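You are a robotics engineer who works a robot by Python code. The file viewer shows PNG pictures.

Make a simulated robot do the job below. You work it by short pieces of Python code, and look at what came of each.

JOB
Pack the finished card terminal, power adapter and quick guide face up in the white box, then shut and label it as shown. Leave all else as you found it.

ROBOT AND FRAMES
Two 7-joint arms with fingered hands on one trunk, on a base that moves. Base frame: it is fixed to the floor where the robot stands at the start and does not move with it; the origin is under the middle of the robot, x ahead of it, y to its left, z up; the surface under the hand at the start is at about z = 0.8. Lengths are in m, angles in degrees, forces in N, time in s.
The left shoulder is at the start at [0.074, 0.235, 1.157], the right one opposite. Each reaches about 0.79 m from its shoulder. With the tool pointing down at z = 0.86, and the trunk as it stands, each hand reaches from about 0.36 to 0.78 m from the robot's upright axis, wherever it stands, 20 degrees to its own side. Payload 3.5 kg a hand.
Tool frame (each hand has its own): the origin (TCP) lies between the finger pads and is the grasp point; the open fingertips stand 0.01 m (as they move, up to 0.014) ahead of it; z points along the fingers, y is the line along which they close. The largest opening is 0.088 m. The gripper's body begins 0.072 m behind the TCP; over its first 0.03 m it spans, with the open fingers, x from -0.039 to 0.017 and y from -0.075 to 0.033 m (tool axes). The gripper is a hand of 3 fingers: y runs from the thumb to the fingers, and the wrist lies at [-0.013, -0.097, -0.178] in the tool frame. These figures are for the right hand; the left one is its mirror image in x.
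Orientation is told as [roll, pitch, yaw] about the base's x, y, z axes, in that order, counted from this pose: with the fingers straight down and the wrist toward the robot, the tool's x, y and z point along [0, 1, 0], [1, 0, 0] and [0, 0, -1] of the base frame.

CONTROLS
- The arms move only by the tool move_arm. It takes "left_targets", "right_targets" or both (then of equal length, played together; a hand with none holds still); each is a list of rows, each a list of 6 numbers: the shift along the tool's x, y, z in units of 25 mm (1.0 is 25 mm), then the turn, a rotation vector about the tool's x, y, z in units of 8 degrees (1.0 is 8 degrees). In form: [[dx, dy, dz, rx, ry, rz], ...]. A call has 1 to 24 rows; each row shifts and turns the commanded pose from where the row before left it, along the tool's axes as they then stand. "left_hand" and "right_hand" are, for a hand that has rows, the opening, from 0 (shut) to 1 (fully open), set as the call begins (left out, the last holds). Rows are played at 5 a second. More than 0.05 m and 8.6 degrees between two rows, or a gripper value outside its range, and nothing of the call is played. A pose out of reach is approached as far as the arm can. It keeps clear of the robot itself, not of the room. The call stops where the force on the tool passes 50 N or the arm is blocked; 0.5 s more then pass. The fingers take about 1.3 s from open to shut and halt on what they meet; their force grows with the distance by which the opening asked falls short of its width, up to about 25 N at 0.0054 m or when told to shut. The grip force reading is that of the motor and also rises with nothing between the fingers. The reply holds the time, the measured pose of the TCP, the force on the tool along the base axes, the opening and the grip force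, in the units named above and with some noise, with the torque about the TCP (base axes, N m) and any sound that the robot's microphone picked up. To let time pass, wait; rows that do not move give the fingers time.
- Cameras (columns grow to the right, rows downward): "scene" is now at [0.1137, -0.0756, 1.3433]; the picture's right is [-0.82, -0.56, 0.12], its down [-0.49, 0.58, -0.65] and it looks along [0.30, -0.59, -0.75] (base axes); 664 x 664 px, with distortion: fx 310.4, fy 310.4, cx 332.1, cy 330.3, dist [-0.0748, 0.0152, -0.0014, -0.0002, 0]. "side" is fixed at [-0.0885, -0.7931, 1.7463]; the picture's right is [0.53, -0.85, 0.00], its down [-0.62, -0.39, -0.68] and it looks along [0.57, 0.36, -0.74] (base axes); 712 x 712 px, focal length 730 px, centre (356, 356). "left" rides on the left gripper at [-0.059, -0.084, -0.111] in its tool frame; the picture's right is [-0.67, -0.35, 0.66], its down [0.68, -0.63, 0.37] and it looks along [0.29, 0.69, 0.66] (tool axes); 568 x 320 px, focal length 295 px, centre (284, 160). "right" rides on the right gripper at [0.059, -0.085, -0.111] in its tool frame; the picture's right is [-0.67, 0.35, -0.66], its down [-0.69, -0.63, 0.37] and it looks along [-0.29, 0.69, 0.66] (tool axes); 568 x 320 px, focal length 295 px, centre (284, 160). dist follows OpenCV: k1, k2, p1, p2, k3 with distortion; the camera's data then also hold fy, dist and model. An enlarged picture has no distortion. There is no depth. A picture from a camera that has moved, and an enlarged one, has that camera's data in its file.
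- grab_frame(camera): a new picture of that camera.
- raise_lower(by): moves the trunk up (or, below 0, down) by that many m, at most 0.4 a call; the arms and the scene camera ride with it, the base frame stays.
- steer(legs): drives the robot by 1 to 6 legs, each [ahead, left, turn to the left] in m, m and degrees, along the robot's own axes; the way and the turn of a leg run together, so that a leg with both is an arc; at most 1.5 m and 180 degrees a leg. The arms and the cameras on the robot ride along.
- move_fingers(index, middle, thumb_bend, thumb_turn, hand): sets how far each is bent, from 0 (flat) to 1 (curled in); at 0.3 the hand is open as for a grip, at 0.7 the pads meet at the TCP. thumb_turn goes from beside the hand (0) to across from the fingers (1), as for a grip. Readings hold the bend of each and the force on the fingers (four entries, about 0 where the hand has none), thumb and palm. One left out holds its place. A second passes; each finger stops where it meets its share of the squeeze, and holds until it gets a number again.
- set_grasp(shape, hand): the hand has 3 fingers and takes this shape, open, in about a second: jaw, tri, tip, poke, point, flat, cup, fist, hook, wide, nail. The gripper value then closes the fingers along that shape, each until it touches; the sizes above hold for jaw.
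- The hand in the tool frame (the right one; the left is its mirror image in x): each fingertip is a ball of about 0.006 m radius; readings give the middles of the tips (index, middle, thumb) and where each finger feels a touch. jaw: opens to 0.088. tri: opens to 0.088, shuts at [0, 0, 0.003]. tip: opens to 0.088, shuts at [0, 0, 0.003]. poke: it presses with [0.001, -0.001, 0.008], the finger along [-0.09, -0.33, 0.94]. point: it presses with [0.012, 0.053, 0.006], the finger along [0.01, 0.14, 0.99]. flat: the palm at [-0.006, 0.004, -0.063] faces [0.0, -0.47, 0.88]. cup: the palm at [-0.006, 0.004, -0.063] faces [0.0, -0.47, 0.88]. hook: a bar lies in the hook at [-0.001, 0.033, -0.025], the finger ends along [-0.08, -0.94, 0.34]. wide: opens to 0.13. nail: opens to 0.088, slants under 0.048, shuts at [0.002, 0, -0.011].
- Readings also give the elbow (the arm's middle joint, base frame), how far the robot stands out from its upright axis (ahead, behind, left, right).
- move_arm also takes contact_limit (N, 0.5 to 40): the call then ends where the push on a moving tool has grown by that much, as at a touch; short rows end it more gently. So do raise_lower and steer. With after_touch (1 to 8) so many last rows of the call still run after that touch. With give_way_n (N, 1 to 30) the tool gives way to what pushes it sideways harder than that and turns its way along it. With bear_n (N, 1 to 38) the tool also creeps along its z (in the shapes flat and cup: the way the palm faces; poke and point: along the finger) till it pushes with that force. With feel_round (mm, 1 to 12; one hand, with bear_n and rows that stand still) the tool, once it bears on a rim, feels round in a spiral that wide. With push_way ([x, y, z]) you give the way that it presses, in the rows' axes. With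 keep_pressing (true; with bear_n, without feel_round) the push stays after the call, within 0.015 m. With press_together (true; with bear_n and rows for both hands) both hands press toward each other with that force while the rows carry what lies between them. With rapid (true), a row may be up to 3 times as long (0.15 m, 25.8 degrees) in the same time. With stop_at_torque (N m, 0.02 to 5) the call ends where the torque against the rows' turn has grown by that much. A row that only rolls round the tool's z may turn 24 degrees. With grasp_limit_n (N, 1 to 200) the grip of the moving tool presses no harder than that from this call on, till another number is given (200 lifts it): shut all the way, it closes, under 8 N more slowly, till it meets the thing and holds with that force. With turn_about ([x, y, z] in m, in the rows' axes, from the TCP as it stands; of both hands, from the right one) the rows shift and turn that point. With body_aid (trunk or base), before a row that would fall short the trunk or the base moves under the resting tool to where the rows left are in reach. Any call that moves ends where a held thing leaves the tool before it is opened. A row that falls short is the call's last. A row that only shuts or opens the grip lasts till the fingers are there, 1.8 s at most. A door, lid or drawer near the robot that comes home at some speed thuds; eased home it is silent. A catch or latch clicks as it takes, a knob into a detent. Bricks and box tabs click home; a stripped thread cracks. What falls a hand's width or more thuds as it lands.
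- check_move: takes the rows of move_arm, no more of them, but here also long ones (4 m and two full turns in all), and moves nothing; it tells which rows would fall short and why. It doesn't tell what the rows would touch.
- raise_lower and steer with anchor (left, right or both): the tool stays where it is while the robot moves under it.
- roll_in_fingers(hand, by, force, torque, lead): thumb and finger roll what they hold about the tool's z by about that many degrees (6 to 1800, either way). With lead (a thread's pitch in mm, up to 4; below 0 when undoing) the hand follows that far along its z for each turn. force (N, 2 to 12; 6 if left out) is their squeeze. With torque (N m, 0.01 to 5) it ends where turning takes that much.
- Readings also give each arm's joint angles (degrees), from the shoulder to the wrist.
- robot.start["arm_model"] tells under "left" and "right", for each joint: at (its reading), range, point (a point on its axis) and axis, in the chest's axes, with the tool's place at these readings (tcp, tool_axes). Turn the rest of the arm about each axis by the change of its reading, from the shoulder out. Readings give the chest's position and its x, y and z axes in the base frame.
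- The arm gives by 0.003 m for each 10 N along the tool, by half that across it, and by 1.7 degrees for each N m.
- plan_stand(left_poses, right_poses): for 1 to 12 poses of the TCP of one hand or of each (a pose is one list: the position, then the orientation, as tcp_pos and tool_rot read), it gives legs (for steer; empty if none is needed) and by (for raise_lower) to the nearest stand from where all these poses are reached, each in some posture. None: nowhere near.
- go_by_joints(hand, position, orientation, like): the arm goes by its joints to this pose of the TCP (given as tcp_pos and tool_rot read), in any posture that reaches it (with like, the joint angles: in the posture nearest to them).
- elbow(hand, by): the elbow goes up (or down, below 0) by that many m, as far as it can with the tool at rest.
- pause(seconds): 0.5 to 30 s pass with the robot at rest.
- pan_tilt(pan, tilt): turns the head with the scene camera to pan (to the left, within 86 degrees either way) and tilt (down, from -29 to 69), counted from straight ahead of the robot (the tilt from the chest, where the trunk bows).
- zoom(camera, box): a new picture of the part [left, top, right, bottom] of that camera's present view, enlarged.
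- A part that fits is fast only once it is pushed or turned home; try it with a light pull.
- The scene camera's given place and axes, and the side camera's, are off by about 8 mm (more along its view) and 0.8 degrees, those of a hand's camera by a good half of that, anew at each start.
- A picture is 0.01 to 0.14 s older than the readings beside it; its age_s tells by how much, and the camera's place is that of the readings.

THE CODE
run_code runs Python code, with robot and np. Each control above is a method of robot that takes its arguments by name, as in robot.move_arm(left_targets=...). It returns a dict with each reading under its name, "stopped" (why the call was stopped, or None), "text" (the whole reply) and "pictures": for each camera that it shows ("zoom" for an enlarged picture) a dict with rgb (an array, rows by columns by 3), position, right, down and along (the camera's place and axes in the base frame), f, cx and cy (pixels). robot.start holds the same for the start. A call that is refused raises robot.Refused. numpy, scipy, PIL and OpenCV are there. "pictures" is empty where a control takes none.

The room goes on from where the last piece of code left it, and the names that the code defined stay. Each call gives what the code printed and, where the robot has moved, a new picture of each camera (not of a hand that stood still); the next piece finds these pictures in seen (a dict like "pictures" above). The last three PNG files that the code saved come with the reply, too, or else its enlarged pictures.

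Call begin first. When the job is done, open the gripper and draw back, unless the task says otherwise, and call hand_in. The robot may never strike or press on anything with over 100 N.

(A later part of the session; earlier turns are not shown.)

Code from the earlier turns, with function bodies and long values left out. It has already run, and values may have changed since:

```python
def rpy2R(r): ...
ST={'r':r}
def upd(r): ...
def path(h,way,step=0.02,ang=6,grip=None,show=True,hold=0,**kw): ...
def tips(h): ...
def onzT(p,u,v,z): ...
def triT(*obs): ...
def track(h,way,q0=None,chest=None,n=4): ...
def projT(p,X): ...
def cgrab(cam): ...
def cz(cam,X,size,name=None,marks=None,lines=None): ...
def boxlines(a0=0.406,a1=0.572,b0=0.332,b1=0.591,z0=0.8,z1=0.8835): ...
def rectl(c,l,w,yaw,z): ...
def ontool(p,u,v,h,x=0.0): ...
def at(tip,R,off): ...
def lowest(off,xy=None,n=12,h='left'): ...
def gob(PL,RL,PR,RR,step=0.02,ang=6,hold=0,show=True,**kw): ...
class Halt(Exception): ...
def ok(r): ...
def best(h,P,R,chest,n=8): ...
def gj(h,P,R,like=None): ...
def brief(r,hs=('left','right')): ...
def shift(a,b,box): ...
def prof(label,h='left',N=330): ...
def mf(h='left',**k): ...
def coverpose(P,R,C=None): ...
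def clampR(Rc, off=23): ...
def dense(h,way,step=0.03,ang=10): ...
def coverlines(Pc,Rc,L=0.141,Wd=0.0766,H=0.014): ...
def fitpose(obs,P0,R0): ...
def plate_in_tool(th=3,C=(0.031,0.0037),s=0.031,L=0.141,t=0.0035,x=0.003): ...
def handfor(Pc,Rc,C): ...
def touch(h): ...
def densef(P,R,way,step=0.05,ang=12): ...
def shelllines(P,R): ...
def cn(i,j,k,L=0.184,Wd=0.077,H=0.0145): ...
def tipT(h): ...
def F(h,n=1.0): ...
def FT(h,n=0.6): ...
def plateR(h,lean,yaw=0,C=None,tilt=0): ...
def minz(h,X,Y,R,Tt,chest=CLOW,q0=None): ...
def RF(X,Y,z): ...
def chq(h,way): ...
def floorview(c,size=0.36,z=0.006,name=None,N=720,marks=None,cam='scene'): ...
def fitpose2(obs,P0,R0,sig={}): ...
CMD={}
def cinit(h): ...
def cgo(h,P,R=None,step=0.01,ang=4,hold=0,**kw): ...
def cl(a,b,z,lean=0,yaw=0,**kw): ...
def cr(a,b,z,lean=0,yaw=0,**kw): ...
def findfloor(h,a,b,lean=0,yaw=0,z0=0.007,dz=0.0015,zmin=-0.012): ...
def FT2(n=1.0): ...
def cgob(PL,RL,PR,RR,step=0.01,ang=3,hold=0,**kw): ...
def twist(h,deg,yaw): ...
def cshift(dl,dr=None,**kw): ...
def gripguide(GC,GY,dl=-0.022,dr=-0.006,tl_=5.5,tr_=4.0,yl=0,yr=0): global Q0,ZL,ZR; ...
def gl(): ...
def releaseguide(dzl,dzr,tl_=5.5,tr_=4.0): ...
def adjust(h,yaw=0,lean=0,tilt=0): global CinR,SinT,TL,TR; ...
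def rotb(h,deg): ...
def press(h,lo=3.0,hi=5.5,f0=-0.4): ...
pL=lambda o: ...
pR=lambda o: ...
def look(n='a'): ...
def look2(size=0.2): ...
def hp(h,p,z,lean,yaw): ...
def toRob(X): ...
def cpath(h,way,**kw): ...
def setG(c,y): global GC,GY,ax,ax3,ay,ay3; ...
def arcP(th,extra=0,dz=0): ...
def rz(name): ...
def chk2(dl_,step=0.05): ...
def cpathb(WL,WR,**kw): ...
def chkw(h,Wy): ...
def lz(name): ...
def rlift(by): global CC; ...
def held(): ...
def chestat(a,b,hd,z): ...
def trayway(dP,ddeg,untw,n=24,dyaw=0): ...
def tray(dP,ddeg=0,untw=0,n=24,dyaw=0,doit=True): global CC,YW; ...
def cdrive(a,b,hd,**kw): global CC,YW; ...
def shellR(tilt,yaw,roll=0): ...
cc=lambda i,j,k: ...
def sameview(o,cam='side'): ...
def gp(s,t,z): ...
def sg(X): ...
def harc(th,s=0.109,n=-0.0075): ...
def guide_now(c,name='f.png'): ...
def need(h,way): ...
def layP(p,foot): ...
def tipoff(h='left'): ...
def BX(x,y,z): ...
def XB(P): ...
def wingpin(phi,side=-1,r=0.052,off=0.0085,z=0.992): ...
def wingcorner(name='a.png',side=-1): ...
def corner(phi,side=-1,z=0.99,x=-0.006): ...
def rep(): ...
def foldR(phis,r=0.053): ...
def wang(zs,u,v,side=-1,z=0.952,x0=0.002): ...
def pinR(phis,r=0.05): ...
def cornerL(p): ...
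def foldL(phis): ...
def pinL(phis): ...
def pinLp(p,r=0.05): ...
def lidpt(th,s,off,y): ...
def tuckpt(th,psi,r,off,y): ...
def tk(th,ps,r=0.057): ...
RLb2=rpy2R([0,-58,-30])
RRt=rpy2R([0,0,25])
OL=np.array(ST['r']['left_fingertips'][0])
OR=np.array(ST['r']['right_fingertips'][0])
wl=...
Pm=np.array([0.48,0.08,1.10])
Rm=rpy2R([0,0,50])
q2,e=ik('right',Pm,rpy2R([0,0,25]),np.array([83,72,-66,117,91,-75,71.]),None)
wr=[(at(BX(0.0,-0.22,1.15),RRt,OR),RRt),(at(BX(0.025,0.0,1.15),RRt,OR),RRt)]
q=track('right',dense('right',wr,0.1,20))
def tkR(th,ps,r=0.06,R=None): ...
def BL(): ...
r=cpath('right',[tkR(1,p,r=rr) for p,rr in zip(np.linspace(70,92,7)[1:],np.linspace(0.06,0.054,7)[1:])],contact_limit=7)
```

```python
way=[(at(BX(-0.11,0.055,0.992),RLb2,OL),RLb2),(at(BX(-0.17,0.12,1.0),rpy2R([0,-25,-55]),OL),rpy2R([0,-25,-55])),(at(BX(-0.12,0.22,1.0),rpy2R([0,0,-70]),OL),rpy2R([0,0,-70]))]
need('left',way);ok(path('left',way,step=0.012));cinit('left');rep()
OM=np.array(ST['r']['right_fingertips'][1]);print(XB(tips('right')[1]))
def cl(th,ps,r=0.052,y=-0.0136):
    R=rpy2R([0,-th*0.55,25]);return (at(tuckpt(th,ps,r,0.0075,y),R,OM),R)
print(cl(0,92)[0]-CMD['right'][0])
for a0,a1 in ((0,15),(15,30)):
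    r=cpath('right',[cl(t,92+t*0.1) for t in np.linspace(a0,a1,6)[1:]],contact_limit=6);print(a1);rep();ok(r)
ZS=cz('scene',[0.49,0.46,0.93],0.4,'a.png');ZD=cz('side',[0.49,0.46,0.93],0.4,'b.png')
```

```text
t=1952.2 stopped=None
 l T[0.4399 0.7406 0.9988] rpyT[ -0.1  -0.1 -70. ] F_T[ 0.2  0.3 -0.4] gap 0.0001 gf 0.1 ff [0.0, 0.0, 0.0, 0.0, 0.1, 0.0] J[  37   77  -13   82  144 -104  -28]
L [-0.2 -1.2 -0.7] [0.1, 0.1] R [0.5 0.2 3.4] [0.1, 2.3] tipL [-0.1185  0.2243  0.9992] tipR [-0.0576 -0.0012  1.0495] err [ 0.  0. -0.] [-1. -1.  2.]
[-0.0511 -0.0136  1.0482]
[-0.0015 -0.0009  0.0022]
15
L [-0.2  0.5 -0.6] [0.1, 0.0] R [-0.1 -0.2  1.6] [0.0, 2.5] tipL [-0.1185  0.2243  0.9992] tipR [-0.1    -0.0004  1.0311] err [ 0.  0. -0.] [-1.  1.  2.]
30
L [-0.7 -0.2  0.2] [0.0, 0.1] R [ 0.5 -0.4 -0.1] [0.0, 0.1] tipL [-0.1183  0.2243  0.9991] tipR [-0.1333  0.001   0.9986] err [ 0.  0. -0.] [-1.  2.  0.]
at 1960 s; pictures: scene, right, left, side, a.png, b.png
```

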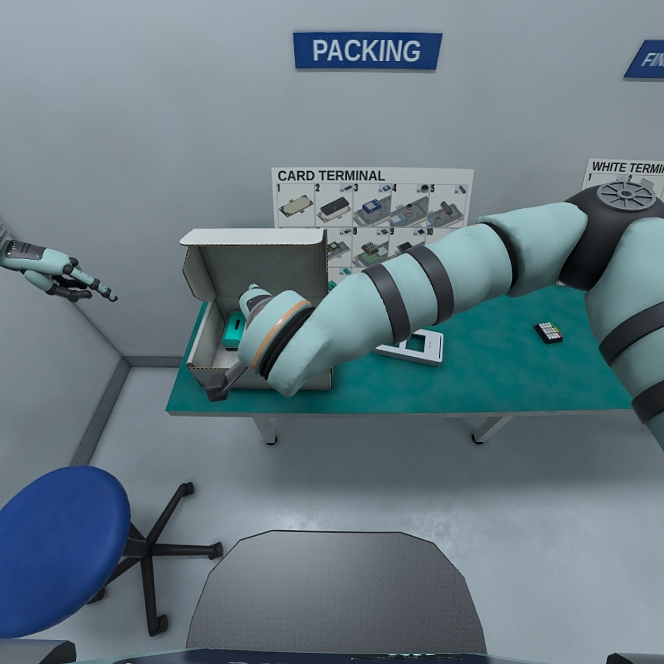

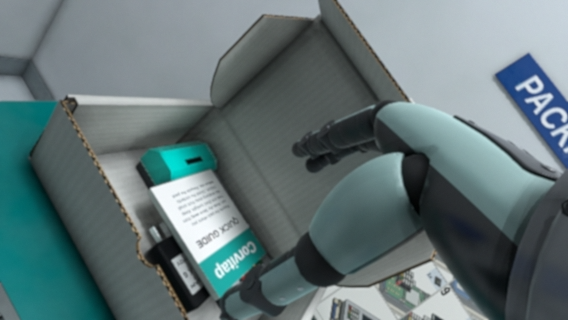

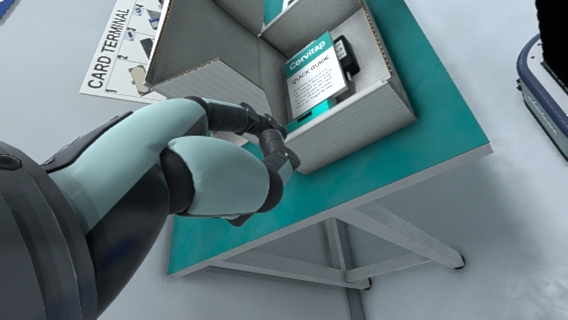

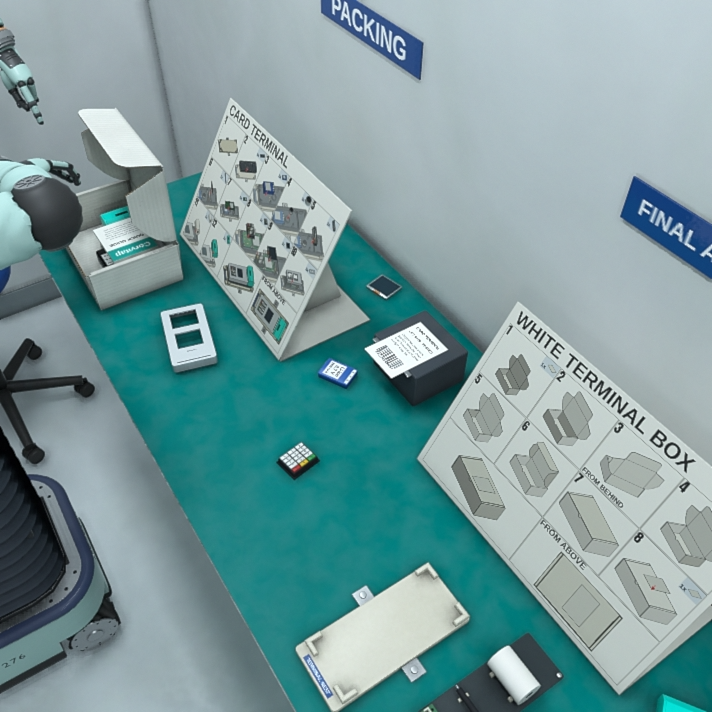

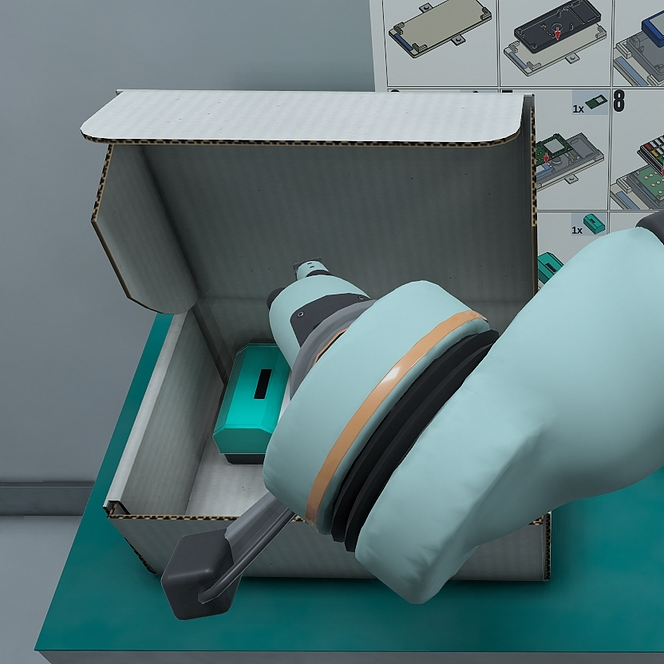

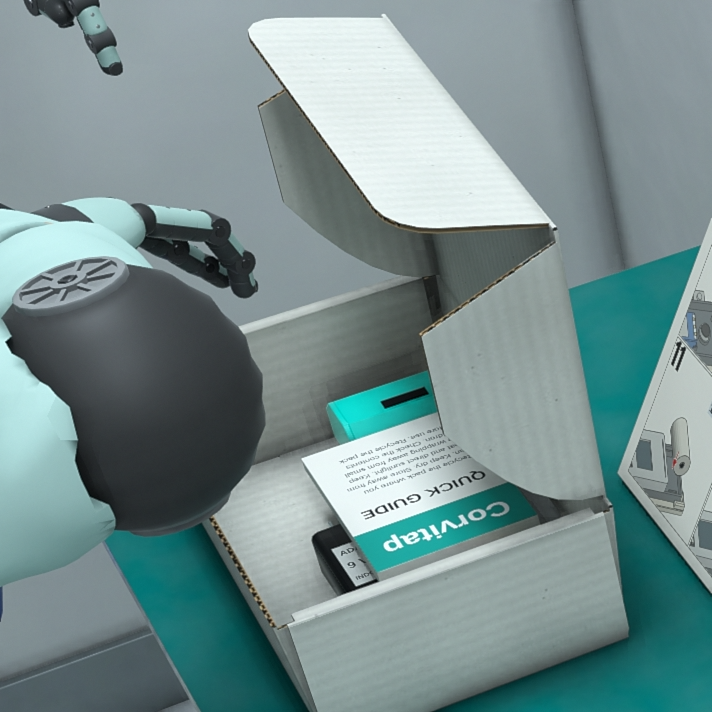

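```python
RRp=rpy2R([0,-10,35])
way=[(at(BX(-0.15,-0.10,1.02),RRp,OM),RRp),(at(BX(-0.14,-0.24,1.04),RRp,OM),RRp)]
need('right',way);ok(path('right',way,step=0.015));cinit('right')
upd(robot.set_grasp(shape='jaw',hand='left'))
OL=np.array(ST['r']['left_fingertips'][0]);print(OL)
RLa=rpy2R([0,15,-80])
def lidA(th,s=0.135,off=0.0085,y=0.02): return (at(lidpt(th,s,off,y),RLa,OL),RLa)
wl=[(at(BX(0.0,0.20,1.09),RLa,OL),RLa),(at(BX(0.03,0.02,1.08),RLa,OL),RLa),lidA(0,off=0.025)]
print(chq('left',wl))
q=track('left',dense('left',wl,0.1,20));track('left',[lidA(t) for t in (0,30,60,90)],q)
ZS=cz('scene',[0.52,0.46,0.98],0.4,'a.png');ZD=cz('side',[0.52,0.46,0.98],0.4,'b.png')
```

```text
t=1965.9 stopped=None
 r T[0.382  0.196  1.0342] rpyT[ 0.2 -9.8 34.9] F_T[-0.7  0.7 -0.6] gap 0.0819 gf 0.2 ff [0.1, 0.0, 0.1, 0.0, 0.0, 0.0] J[ 92  81 -79 139  72 -57  77]
[-0.0057  0.0501  0.0013]
every row is in reach
[0.5   0.726 1.052] [  64   67  -27   64  142 -123  -21] err 0.000 margin 22 elbow [0.2209 0.7919 1.148 ]
[0.563 0.711 1.104] [  93   50  -36   23  132 -137  -31] err 0.000 margin 21 elbow [0.3002 0.6864 1.2236]
[0.578 0.621 1.099] [  91   45  -38   36  132 -131  -20] err 0.000 margin 32 elbow [0.31   0.6693 1.2052]
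[0.594 0.532 1.094] [  95   35  -40   33  127 -124  -19] err 0.000 margin 31 elbow [0.3255 0.6163 1.2085]
[0.59  0.532 1.032] [  85   37  -40   43  122 -117  -20] err 0.000 margin 41 elbow [0.321  0.6396 1.1627]
[0.574 0.531 1.032] [  82   41  -40   53  124 -117  -15] err 0.000 margin 40 elbow [0.3131 0.6623 1.1529]
[0.505 0.531 1.018] [  72   52  -40   81  127 -112   -2] err 0.000 margin 37 elbow [0.2774 0.7262 1.1286]
[0.452 0.53  0.972] [  60   56  -38   97  122 -106    1] err 0.000 margin 42 elbow [0.2439 0.7587 1.0969]
[0.43  0.53  0.905] [ 51  56 -39 102 112 -98  -3] err 0.000 margin 42 elbow [0.2205 0.7664 1.0604]
at 1970 s; pictures: scene, right, left, side, a.png, b.png
```

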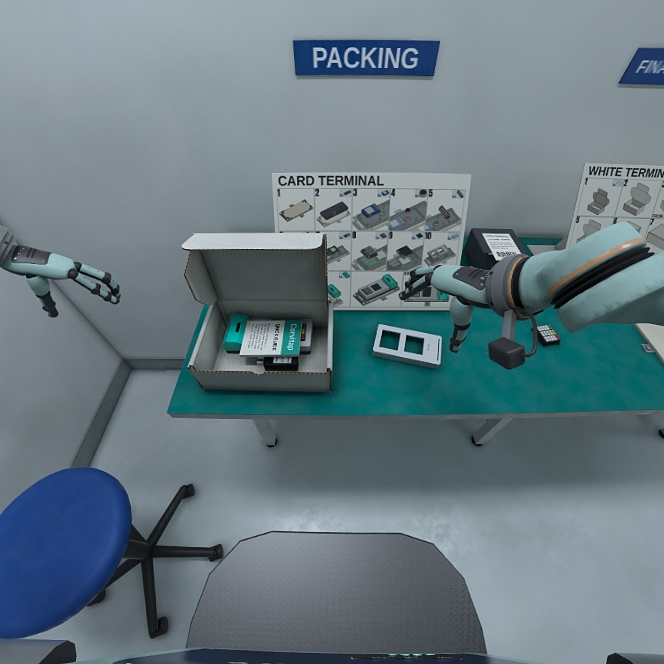

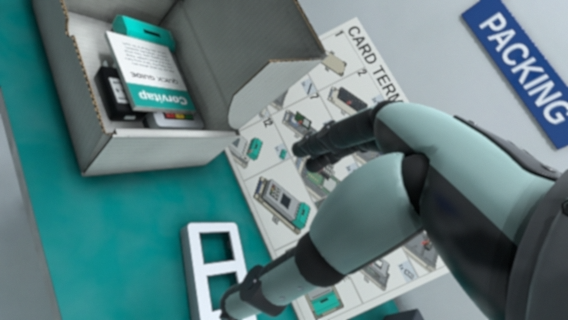

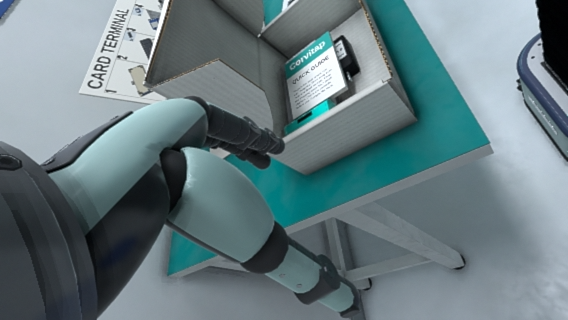

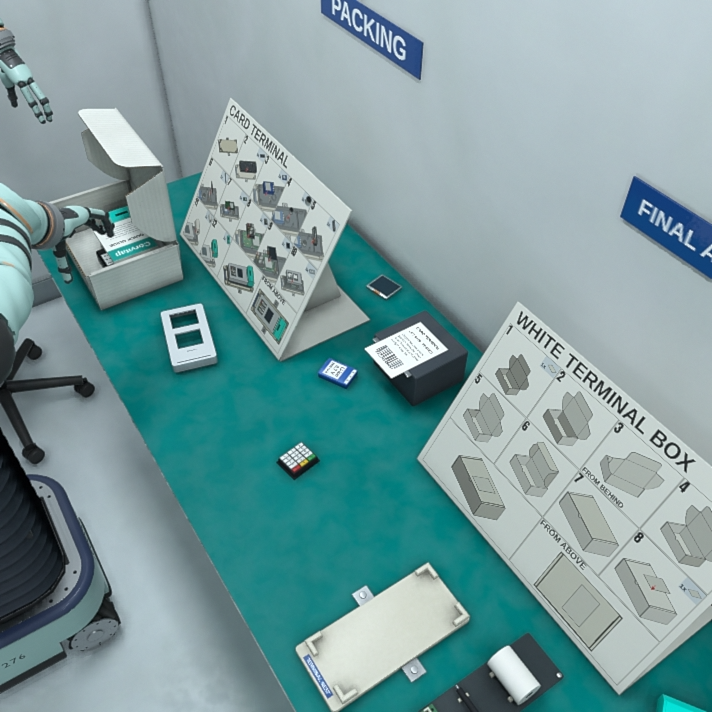

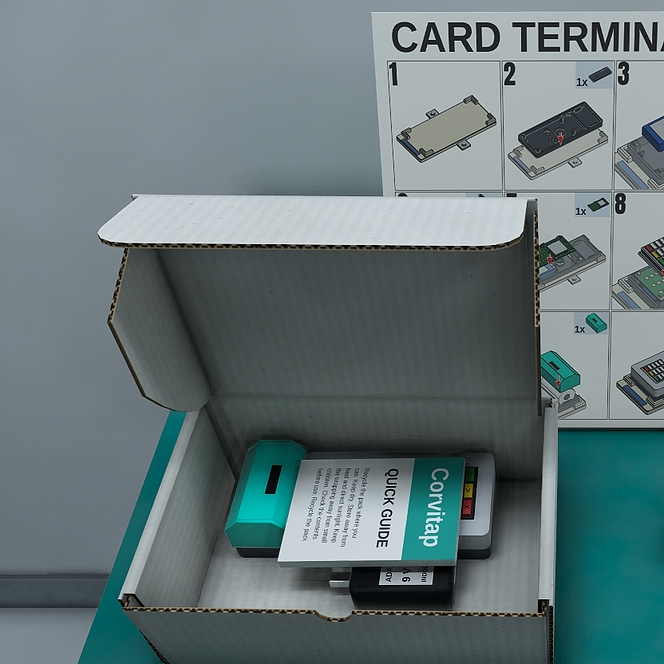

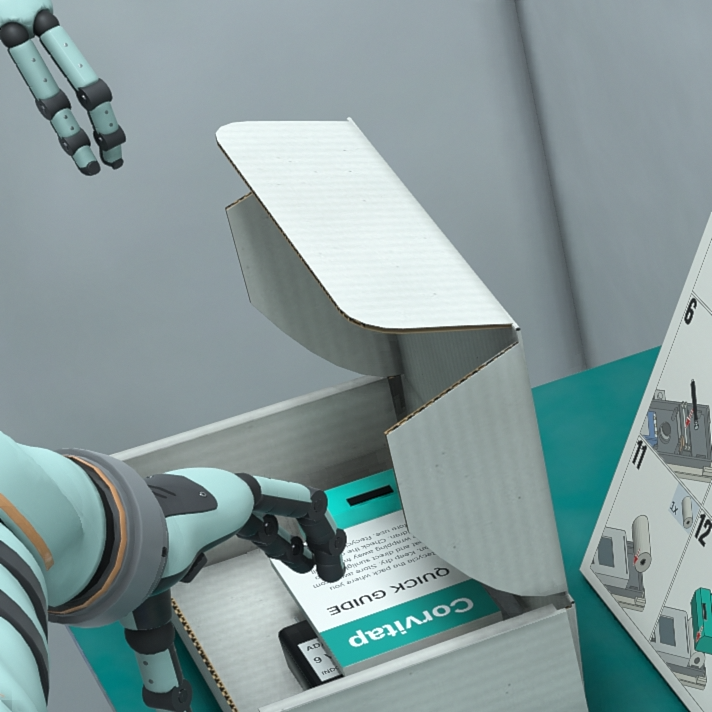

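```python
RLa=rpy2R([0,20,-88])
def lidA(th,s=0.135,off=0.0085,y=0.025): return (at(lidpt(th,s,off,y),RLa,OL),RLa)
wl=[(at(BX(-0.11,0.18,1.11),RLa,OL),RLa),(at(BX(-0.02,0.04,1.105),RLa,OL),RLa),(at(BX(0.027,0.025,1.07),RLa,OL),RLa)]
need('left',wl+[lidA(0,off=0.025)])
ok(path('left',wl,step=0.015));cinit('left')
ok(cgo('left',*lidA(0,off=0.025),step=0.008,contact_limit=3))
ok(cgo('left',*lidA(0),step=0.004,contact_limit=3));rep()
for a0,a1 in ((0,15),(15,30)):
    r=cpath('left',[lidA(t) for t in np.linspace(a0,a1,6)[1:]],contact_limit=5);print(a1);rep();ok(r)
ZS=cz('scene',[0.49,0.46,0.93],0.4,'a.png',lines=BL());ZD=cz('side',[0.49,0.46,0.93],0.4,'b.png')
```

```text
t=1979.7 stopped=None
 l T[0.5972 0.5345 1.0862] rpyT[  0.2  20.2 -88.2] F_T[ 0.8 -0.3 -0.4] gap 0.0873 gf 0.1 ff [0.0, 0.1, 0.1, 0.1, 0.1, 0.0] J[  98   32  -44   26  127 -127  -27]
L [-0.1  0.5 -0.2] [0.0, 0.0] R [0.  0.1 0.1] [0.0, 0.0] tipL [0.0103 0.0253 1.0197] tipR [-0.1484 -0.2334  1.041 ] err [ 0. -1.  2.] [ 1. -0.  0.]
15
L [ 1.8 -0.6 -0.3] [1.5, 0.0] R [ 0.6 -1.3 -0.1] [0.0, 0.0] tipL [-0.0235  0.0239  1.0152] tipR [-0.1482 -0.2331  1.0409] err [ 1. -1.  1.] [1. 0. 0.]
30
L [ 2.  -0.5  1.1] [1.9, 0.0] R [ 0.7 -0.5  0. ] [0.0, 0.0] tipL [-0.0577  0.023   1.0047] tipR [-0.1483 -0.2331  1.0409] err [ 1. -1.  3.] [1. 0. 0.]
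at 1991 s; pictures: scene, left, side, a.png, b.png
```

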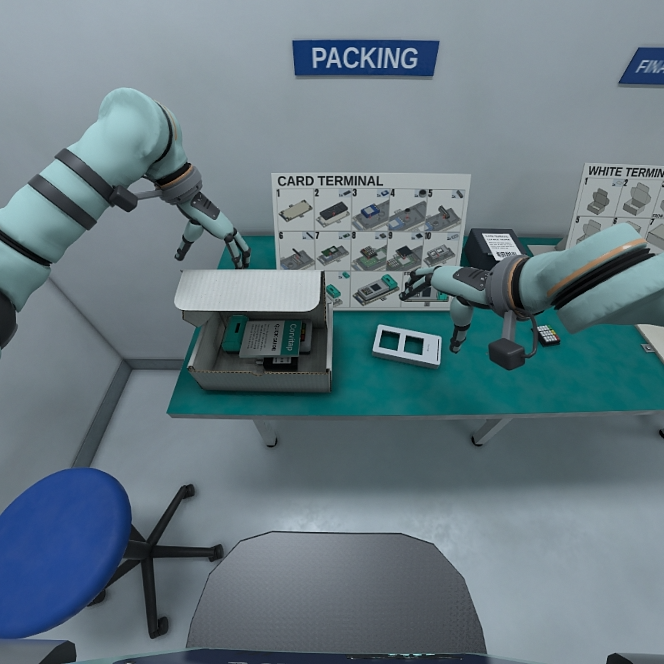

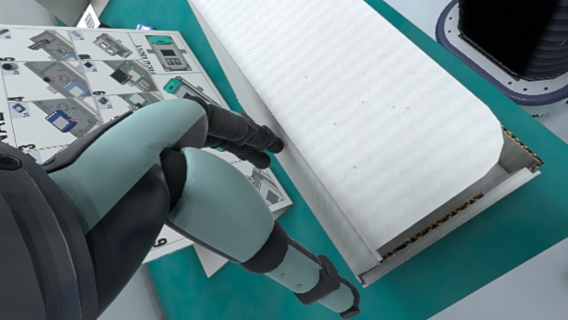

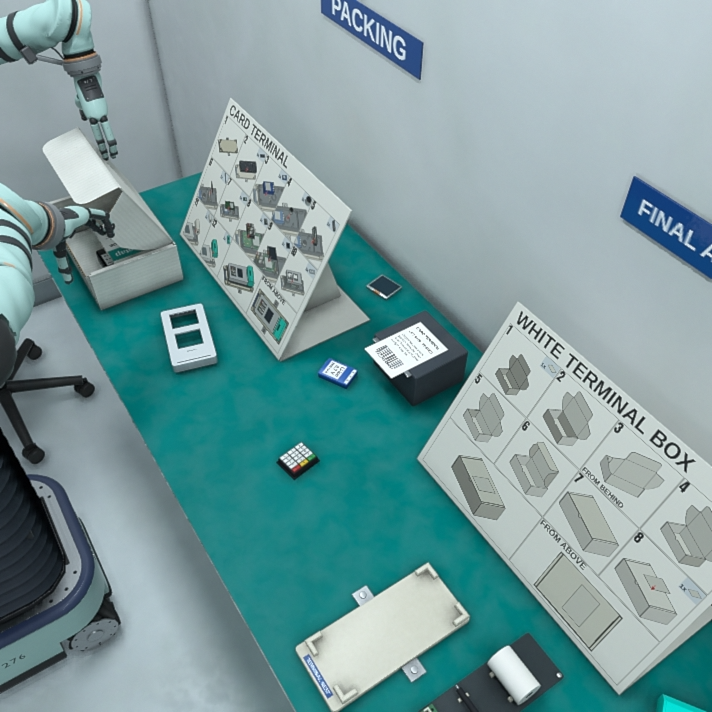

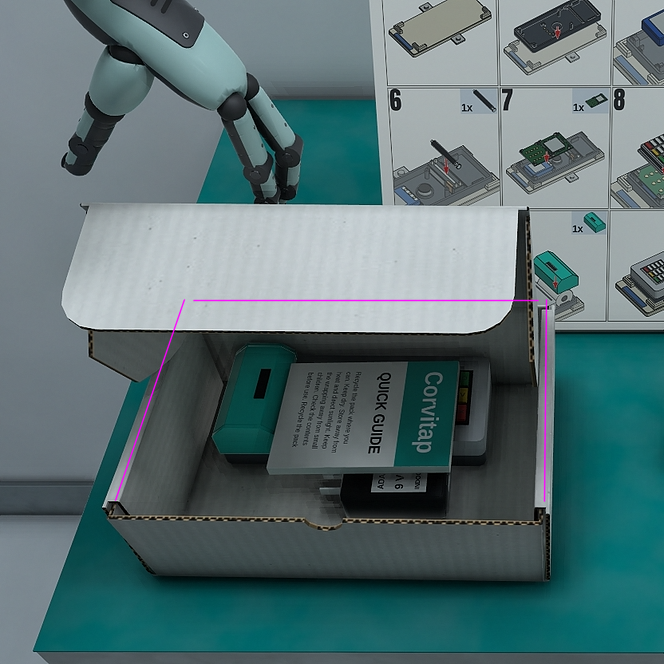

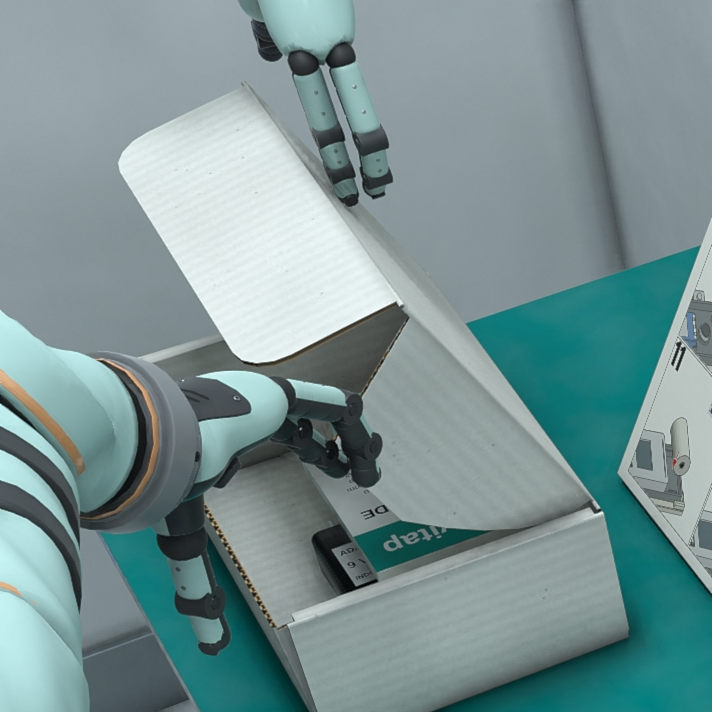

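```python
for a0,a1 in ((30,41),(41,52)):
    r=cpath('left',[lidA(t) for t in np.linspace(a0,a1,5)[1:]],contact_limit=3);print(a1);rep();ok(r)
ZS=cz('scene',[0.46,0.46,0.91],0.36,'a.png');ZD=cz('side',[0.46,0.46,0.91],0.36,'b.png')
ZR=cgrab('right');ZL=cgrab('left')
```

```text
41
L [1.2 0.1 1.9] [1.5, 0.0] R [ 0.3 -0.1  0.4] [0.1, 0.0] tipL [-0.08    0.035   0.9928] tipR [-0.1483 -0.2331  1.041 ] err [ 1. -2.  2.] [1. 0. 0.]
52
L [ 0.8 -0.2  0.9] [1.6, 0.0] R [ 0.2 -0.5  0. ] [0.0, 0.0] tipL [-0.1005  0.0334  0.9752] tipR [-0.1483 -0.2331  1.0409] err [-0. -1.  2.] [1. 0. 0.]
at 1999 s; pictures: scene, left, side, a.png, b.png
```

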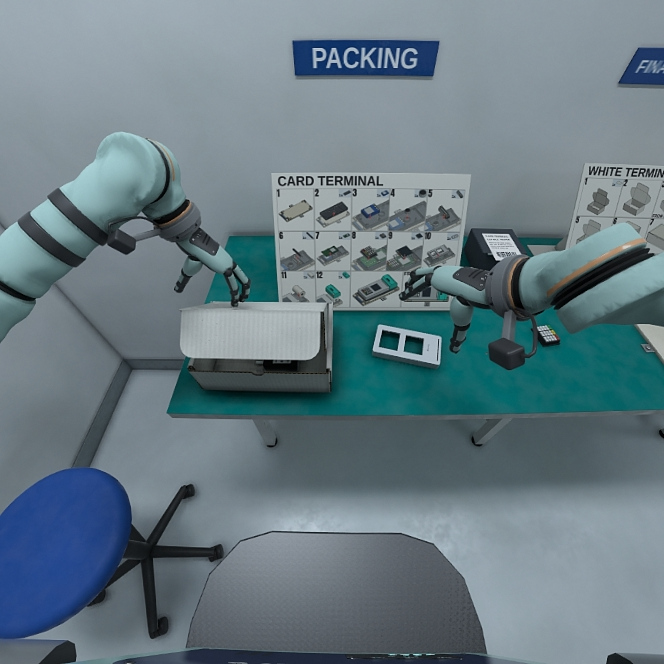

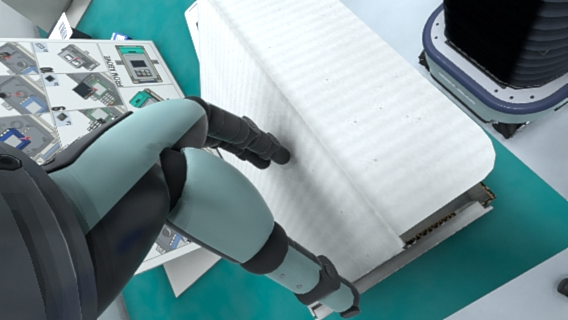

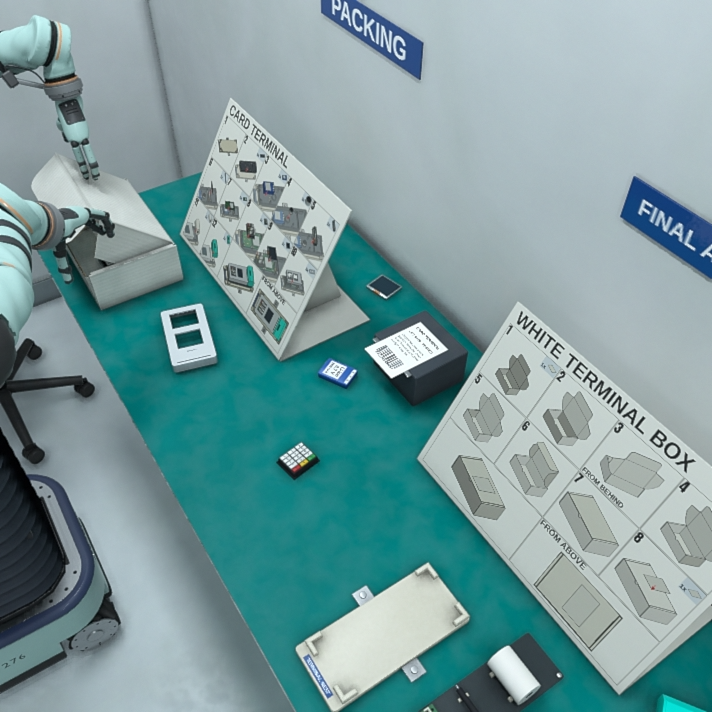

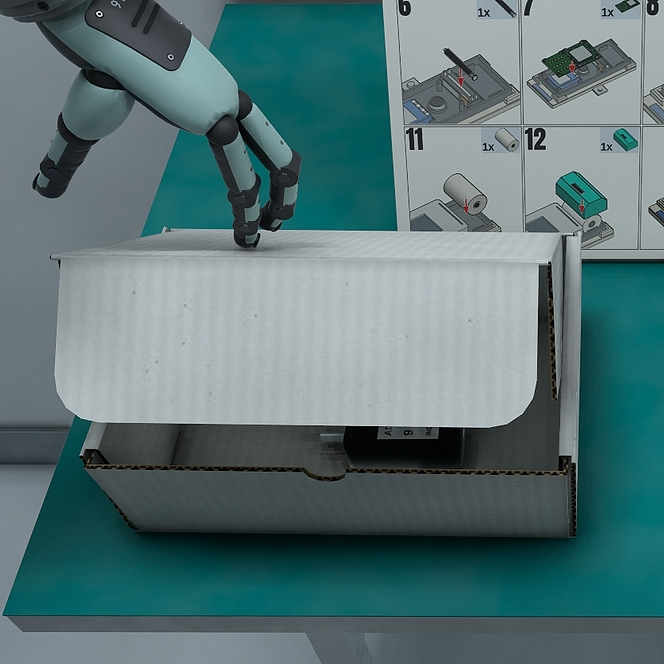

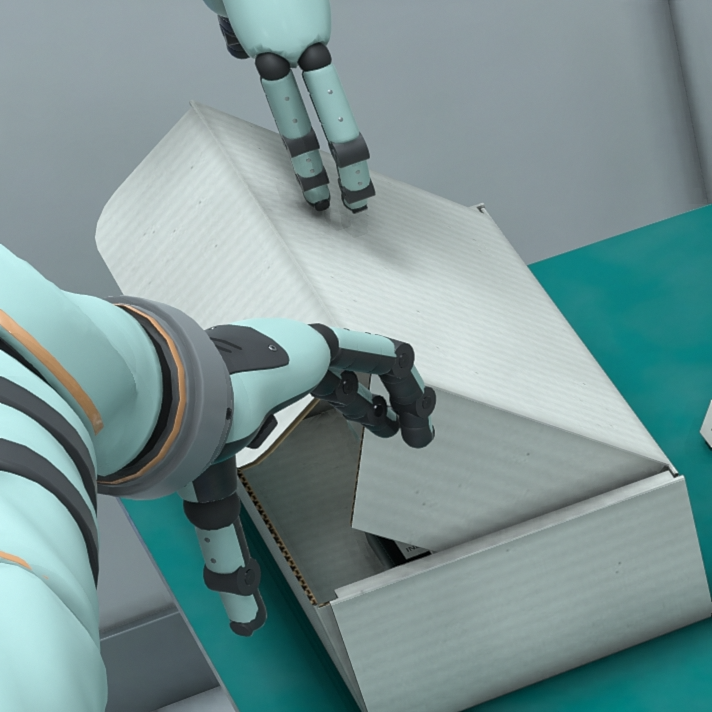

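```python
F=XB(triT((ZS,52,257),(ZD,192,100))[0]);print('fold L',F)
print('FR',XB(triT((ZS,566,472),(ZD,316,605))[0]),'hingeR',XB(triT((ZS,566,235),(ZD,672,470))[0]),'hingeL',XB(triT((ZS,166,228),(ZD,481,205))[0]))
print('front wall',XB(onzT(ZS,400,470,0.8825)),XB(onzT(ZS,200,468,0.8825)),'side end',XB(onzT(ZS,570,456,0.8835)))
def onx(p,u,v,y):
    return None
# tuck tip: find psi whose tip projects on v=423 at the centre
for ps in (60,65,70,75):
    th=52;X=tuckpt(th,ps,0.077,0,0);print(ps,projT(ZS,X),XB(X))
print(projT(ZS,lidpt(52,0.16,0.0015,0)),projT(ZS,lidpt(50,0.16,0.0015,0)),XB(lidpt(52,0.16,0,0)))
```

```text
fold L [-0.1237  0.1198  0.9882]
FR [-0.1778 -0.1246  0.8814] hingeR [-0.0073 -0.1225  0.8819] hingeL [-0.0028  0.1283  0.883 ]
front wall [-0.1777 -0.038   0.8825] [-0.1767  0.0668  0.8825] side end [-0.1696 -0.1267  0.8835]
60 [291.9158 426.1893] [-0.1965  0.      0.9522]
65 [295.8182 428.4408] [-0.1937  0.      0.946 ]
70 [299.6889 429.3916] [-0.1904  0.      0.9402]
75 [303.4979 429.0854] [-0.1866 -0.      0.9347]
[304.8877 265.2667] [304.2745 253.7059] [-0.1251 -0.      0.981 ]
at 1999 s; pictures: none, as the robot has not moved
```

```python
BO=BX(-0.006,0.002,0);BA=-0.2
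def lidA(th,s=0.133,off=0.005,y=0.023): return (at(lidpt(th,s,off,y),RLa,OL),RLa)
print(lidA(48.4)[0]-CMD['left'][0])
ok(cpath('left',[lidA(t) for t in np.linspace(49,55,4)],contact_limit=3));rep()
upd(robot.set_grasp(shape='point',hand='right'))
OR=np.array(ST['r']['right_fingertips'][0]);print(OR)
RRk=rpy2R([0,-30,40])
def tuckB(th,ps,r=0.05,off=0.0075,y=-0.005): return (at(tuckpt(th,ps,r,off,y),RRk,OR),RRk)
wr=[(at(BX(-0.19,-0.16,1.01),RRk,OR),RRk),(at(BX(-0.20,-0.02,0.985),RRk,OR),RRk)]
print(XB(tuckpt(55,62,0.05,0.0075,0)),XB(tuckpt(55,65,0.077,0.0,0)))
print(chq('right',wr+[tuckB(55,62),tuckB(55,103),tuckB(67,103)]))
track('right',dense('right',wr+[tuckB(55,62),tuckB(55,103),tuckB(67,103)],0.1,20))
```

```text
[-0.0007  0.0012  0.0022]
L [ 0.1 -0.6  0.9] [1.4, 0.0] R [-0.4 -0.2 -0.5] [0.0, 0.0] tipL [-0.1048  0.0334  0.9662] tipR [-0.1395 -0.2367  1.0409] err [-0. -0.  2.] [1. 0. 0.]
[ 0.0127  0.056  -0.0013]
[-0.178  -0.      0.9583] [-0.1967 -0.      0.9358]
right hand would fall short: row 1, 2 (row 1: joint 4 at its end (1 is at the shoulder); short by 0.05 m and 11.0 degrees; another posture of the arm reaches the last pose; with body_aid the robot looks for a place from which the rows are in reach)
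[0.363 0.231 1.008] [  26   -9    0  142   72 -138   36] err 0.044 margin 2 elbow [0.1248 0.1412 0.8871]
[0.342 0.265 0.981] [   7  -21   -6  142   55 -109    2] err 0.138 margin 2 elbow [0.0335 0.1932 0.8817]
[0.337 0.335 0.968] [  0 -21 -26 139  33 -94   1] err 0.000 margin 2 elbow [-0.0013  0.199   0.8833]
[0.332 0.405 0.956] [  0 -21 -38 129  17 -82   5] err 0.000 margin 2 elbow [-0.0052  0.2052  0.8861]
[0.354 0.42  0.929] [  3 -20 -35 122  16 -74   4] err 0.000 margin 3 elbow [0.0076 0.1992 0.8832]
[0.377 0.42  0.902] [  5 -18 -32 116  17 -67   2] err 0.000 margin 5 elbow [0.0211 0.1874 0.8787]
[0.37  0.42  0.868] [  3 -14 -33 113  16 -59   0] err 0.000 margin 9 elbow [0.0092 0.1712 0.8729]
at 2005 s; pictures: scene, right, left, side
```

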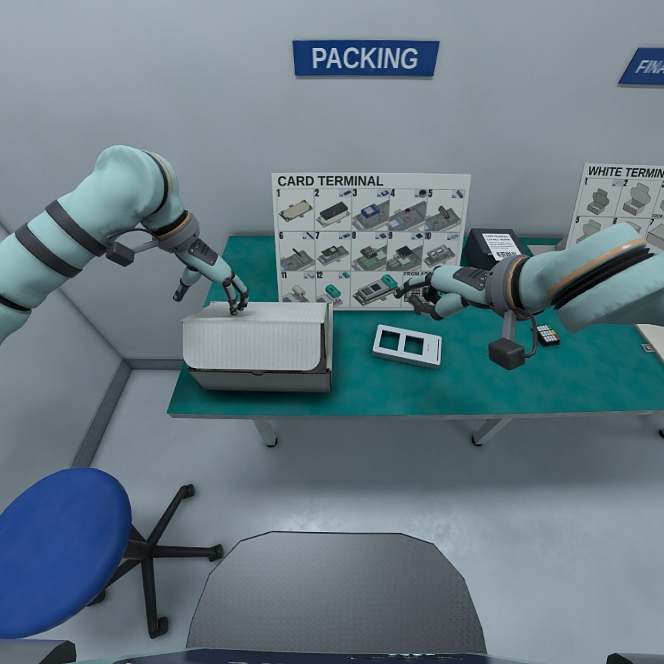

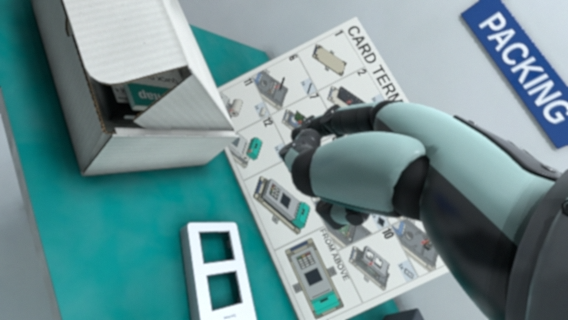

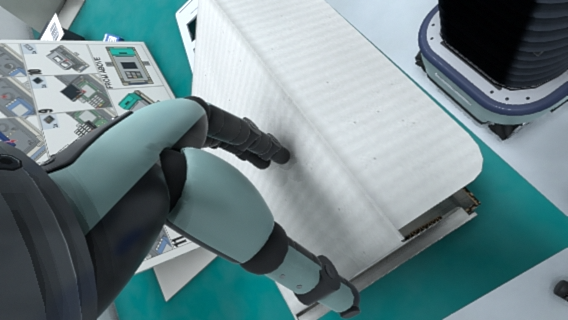

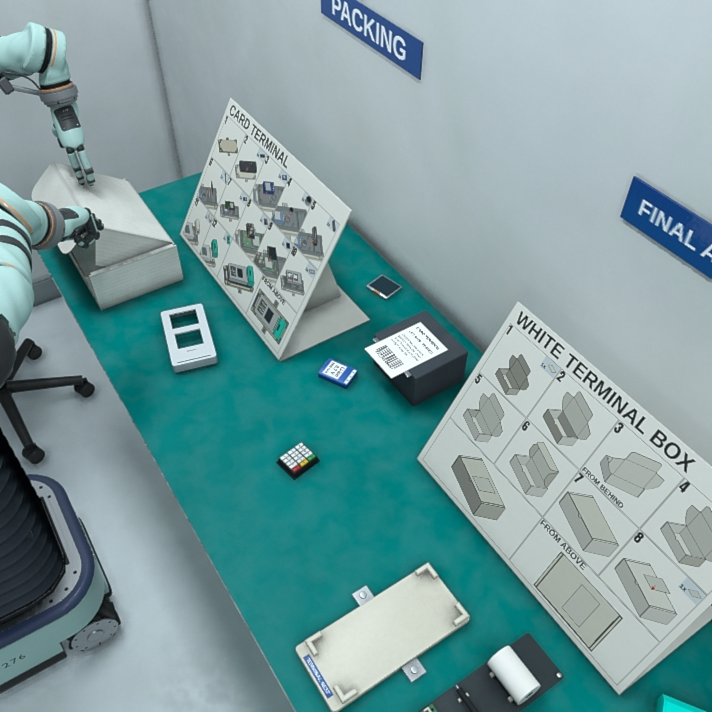

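```python
RRk=rpy2R([0,-28,32])
def tuckB(th,ps,r=0.05,off=0.0075,y=-0.015): return (at(tuckpt(th,ps,r,off,y),RRk,OR),RRk)
R1=rpy2R([0,-10,30])
wr=[(at(BX(-0.125,-0.12,1.03),R1,OR),R1),(at(BX(-0.15,-0.035,1.02),R1,OR),R1),tuckB(55,56,off=0.014)]
print(chq('right',wr+[tuckB(55,103),tuckB(67,103)]))
track('right',dense('right',wr+[tuckB(55,103),tuckB(67,103)],0.06,20))
```

```text
every row is in reach
[0.389 0.252 1.027] [ 94  67 -80 136  68 -68  92] err 0.000 margin 8 elbow [ 0.2529 -0.1079  1.234 ]
[0.394 0.307 1.019] [ 97  53 -82 130  68 -77 103] err 0.000 margin 14 elbow [ 0.2936 -0.05    1.228 ]
[0.382 0.349 1.014] [ 99  44 -82 127  69 -83 110] err 0.000 margin 17 elbow [ 0.313  -0.0048  1.226 ]
[0.37  0.392 1.009] [101  35 -83 123  70 -87 116] err 0.000 margin 21 elbow [0.3245 0.0423 1.2243]
[0.357 0.403 0.975] [ 94  31 -87 127  53 -94 125] err 0.000 margin 17 elbow [0.3289 0.0512 1.1774]
[0.344 0.414 0.942] [  87   26  -94  127   35 -100  132] err 0.000 margin 17 elbow [0.3256 0.0622 1.1273]
[0.37  0.414 0.903] [ 84  26 -97 119  26 -91 130] err 0.000 margin 25 elbow [0.3218 0.0572 1.1102]
[0.364 0.414 0.87 ] [  80   24 -100  116   21  -91  131] err 0.000 margin 28 elbow [0.3159 0.0615 1.0866]
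at 2007 s; pictures: scene, right, side
```

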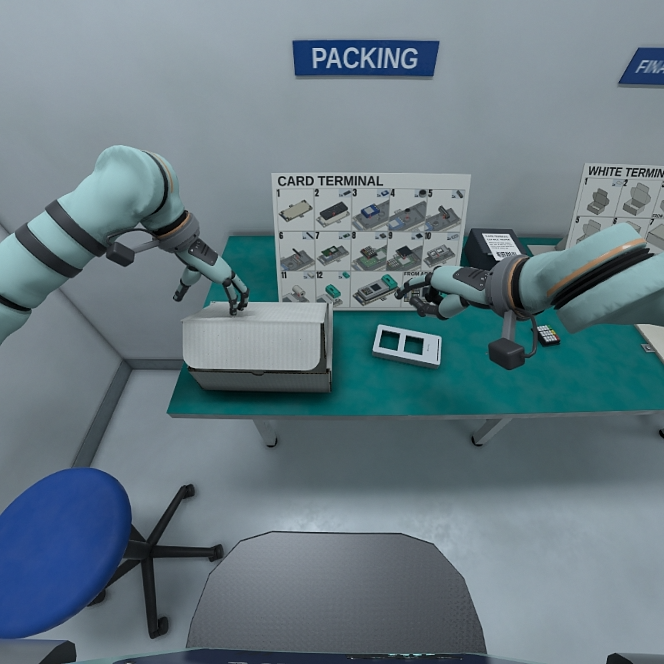

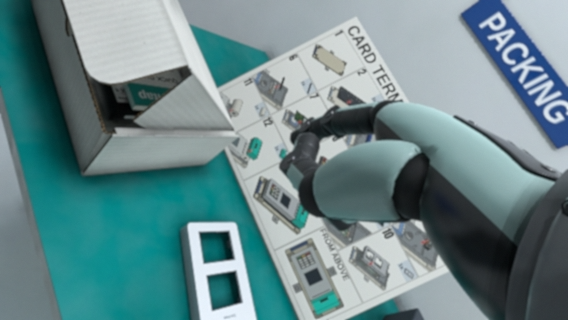

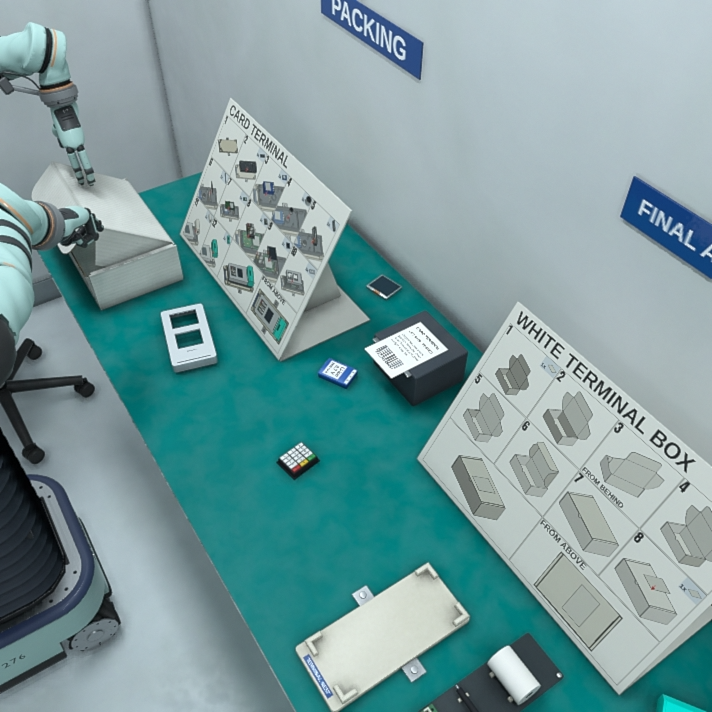

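```python
ok(path('right',wr,step=0.012));cinit('right')
OR=np.array(ST['r']['right_fingertips'][0]);print(OR)
for a0,a1 in ((56,80),(80,103)):
    r=cpath('right',[tuckB(55,p) for p in np.linspace(a0,a1,7)[1:]],contact_limit=7);print(a1);rep();ok(r)
ZS=cz('scene',[0.46,0.46,0.91],0.36,'a.png');ZD=cz('side',[0.44,0.42,0.90],0.26,'b.png')
```

```text
t=2014.7 stopped=None
 r T[0.3427 0.4157 0.9401] rpyT[ -0.1 -27.8  32.1] F_T[-0.3  0.3  0.7] gap 0.0806 gf 0.0 ff [0.0, 0.0, 0.1, 0.0, 0.0, 0.0] J[  87   26  -94  127   36 -102  133]
[ 0.0113  0.0534 -0.0001]
80
L [ 0.5 -0.9 -0.5] [0.0, 0.1] R [-1.3  0.8  1.7] [1.5, 0.1] tipL [-0.1047  0.0251  0.9643] tipR [-0.1718 -0.0143  0.9447] err [-1.  1.  2.] [-0. -1.  1.]
103
L [-0.6 -0.2  0.5] [0.1, 0.0] R [-3.2  0.2  1. ] [3.9, 0.0] tipL [-0.105   0.025   0.9645] tipR [-0.1578 -0.016   0.9309] err [-1.  1.  2.] [-0. -2.  1.]
at 2020 s; pictures: scene, right, side, a.png, b.png
```

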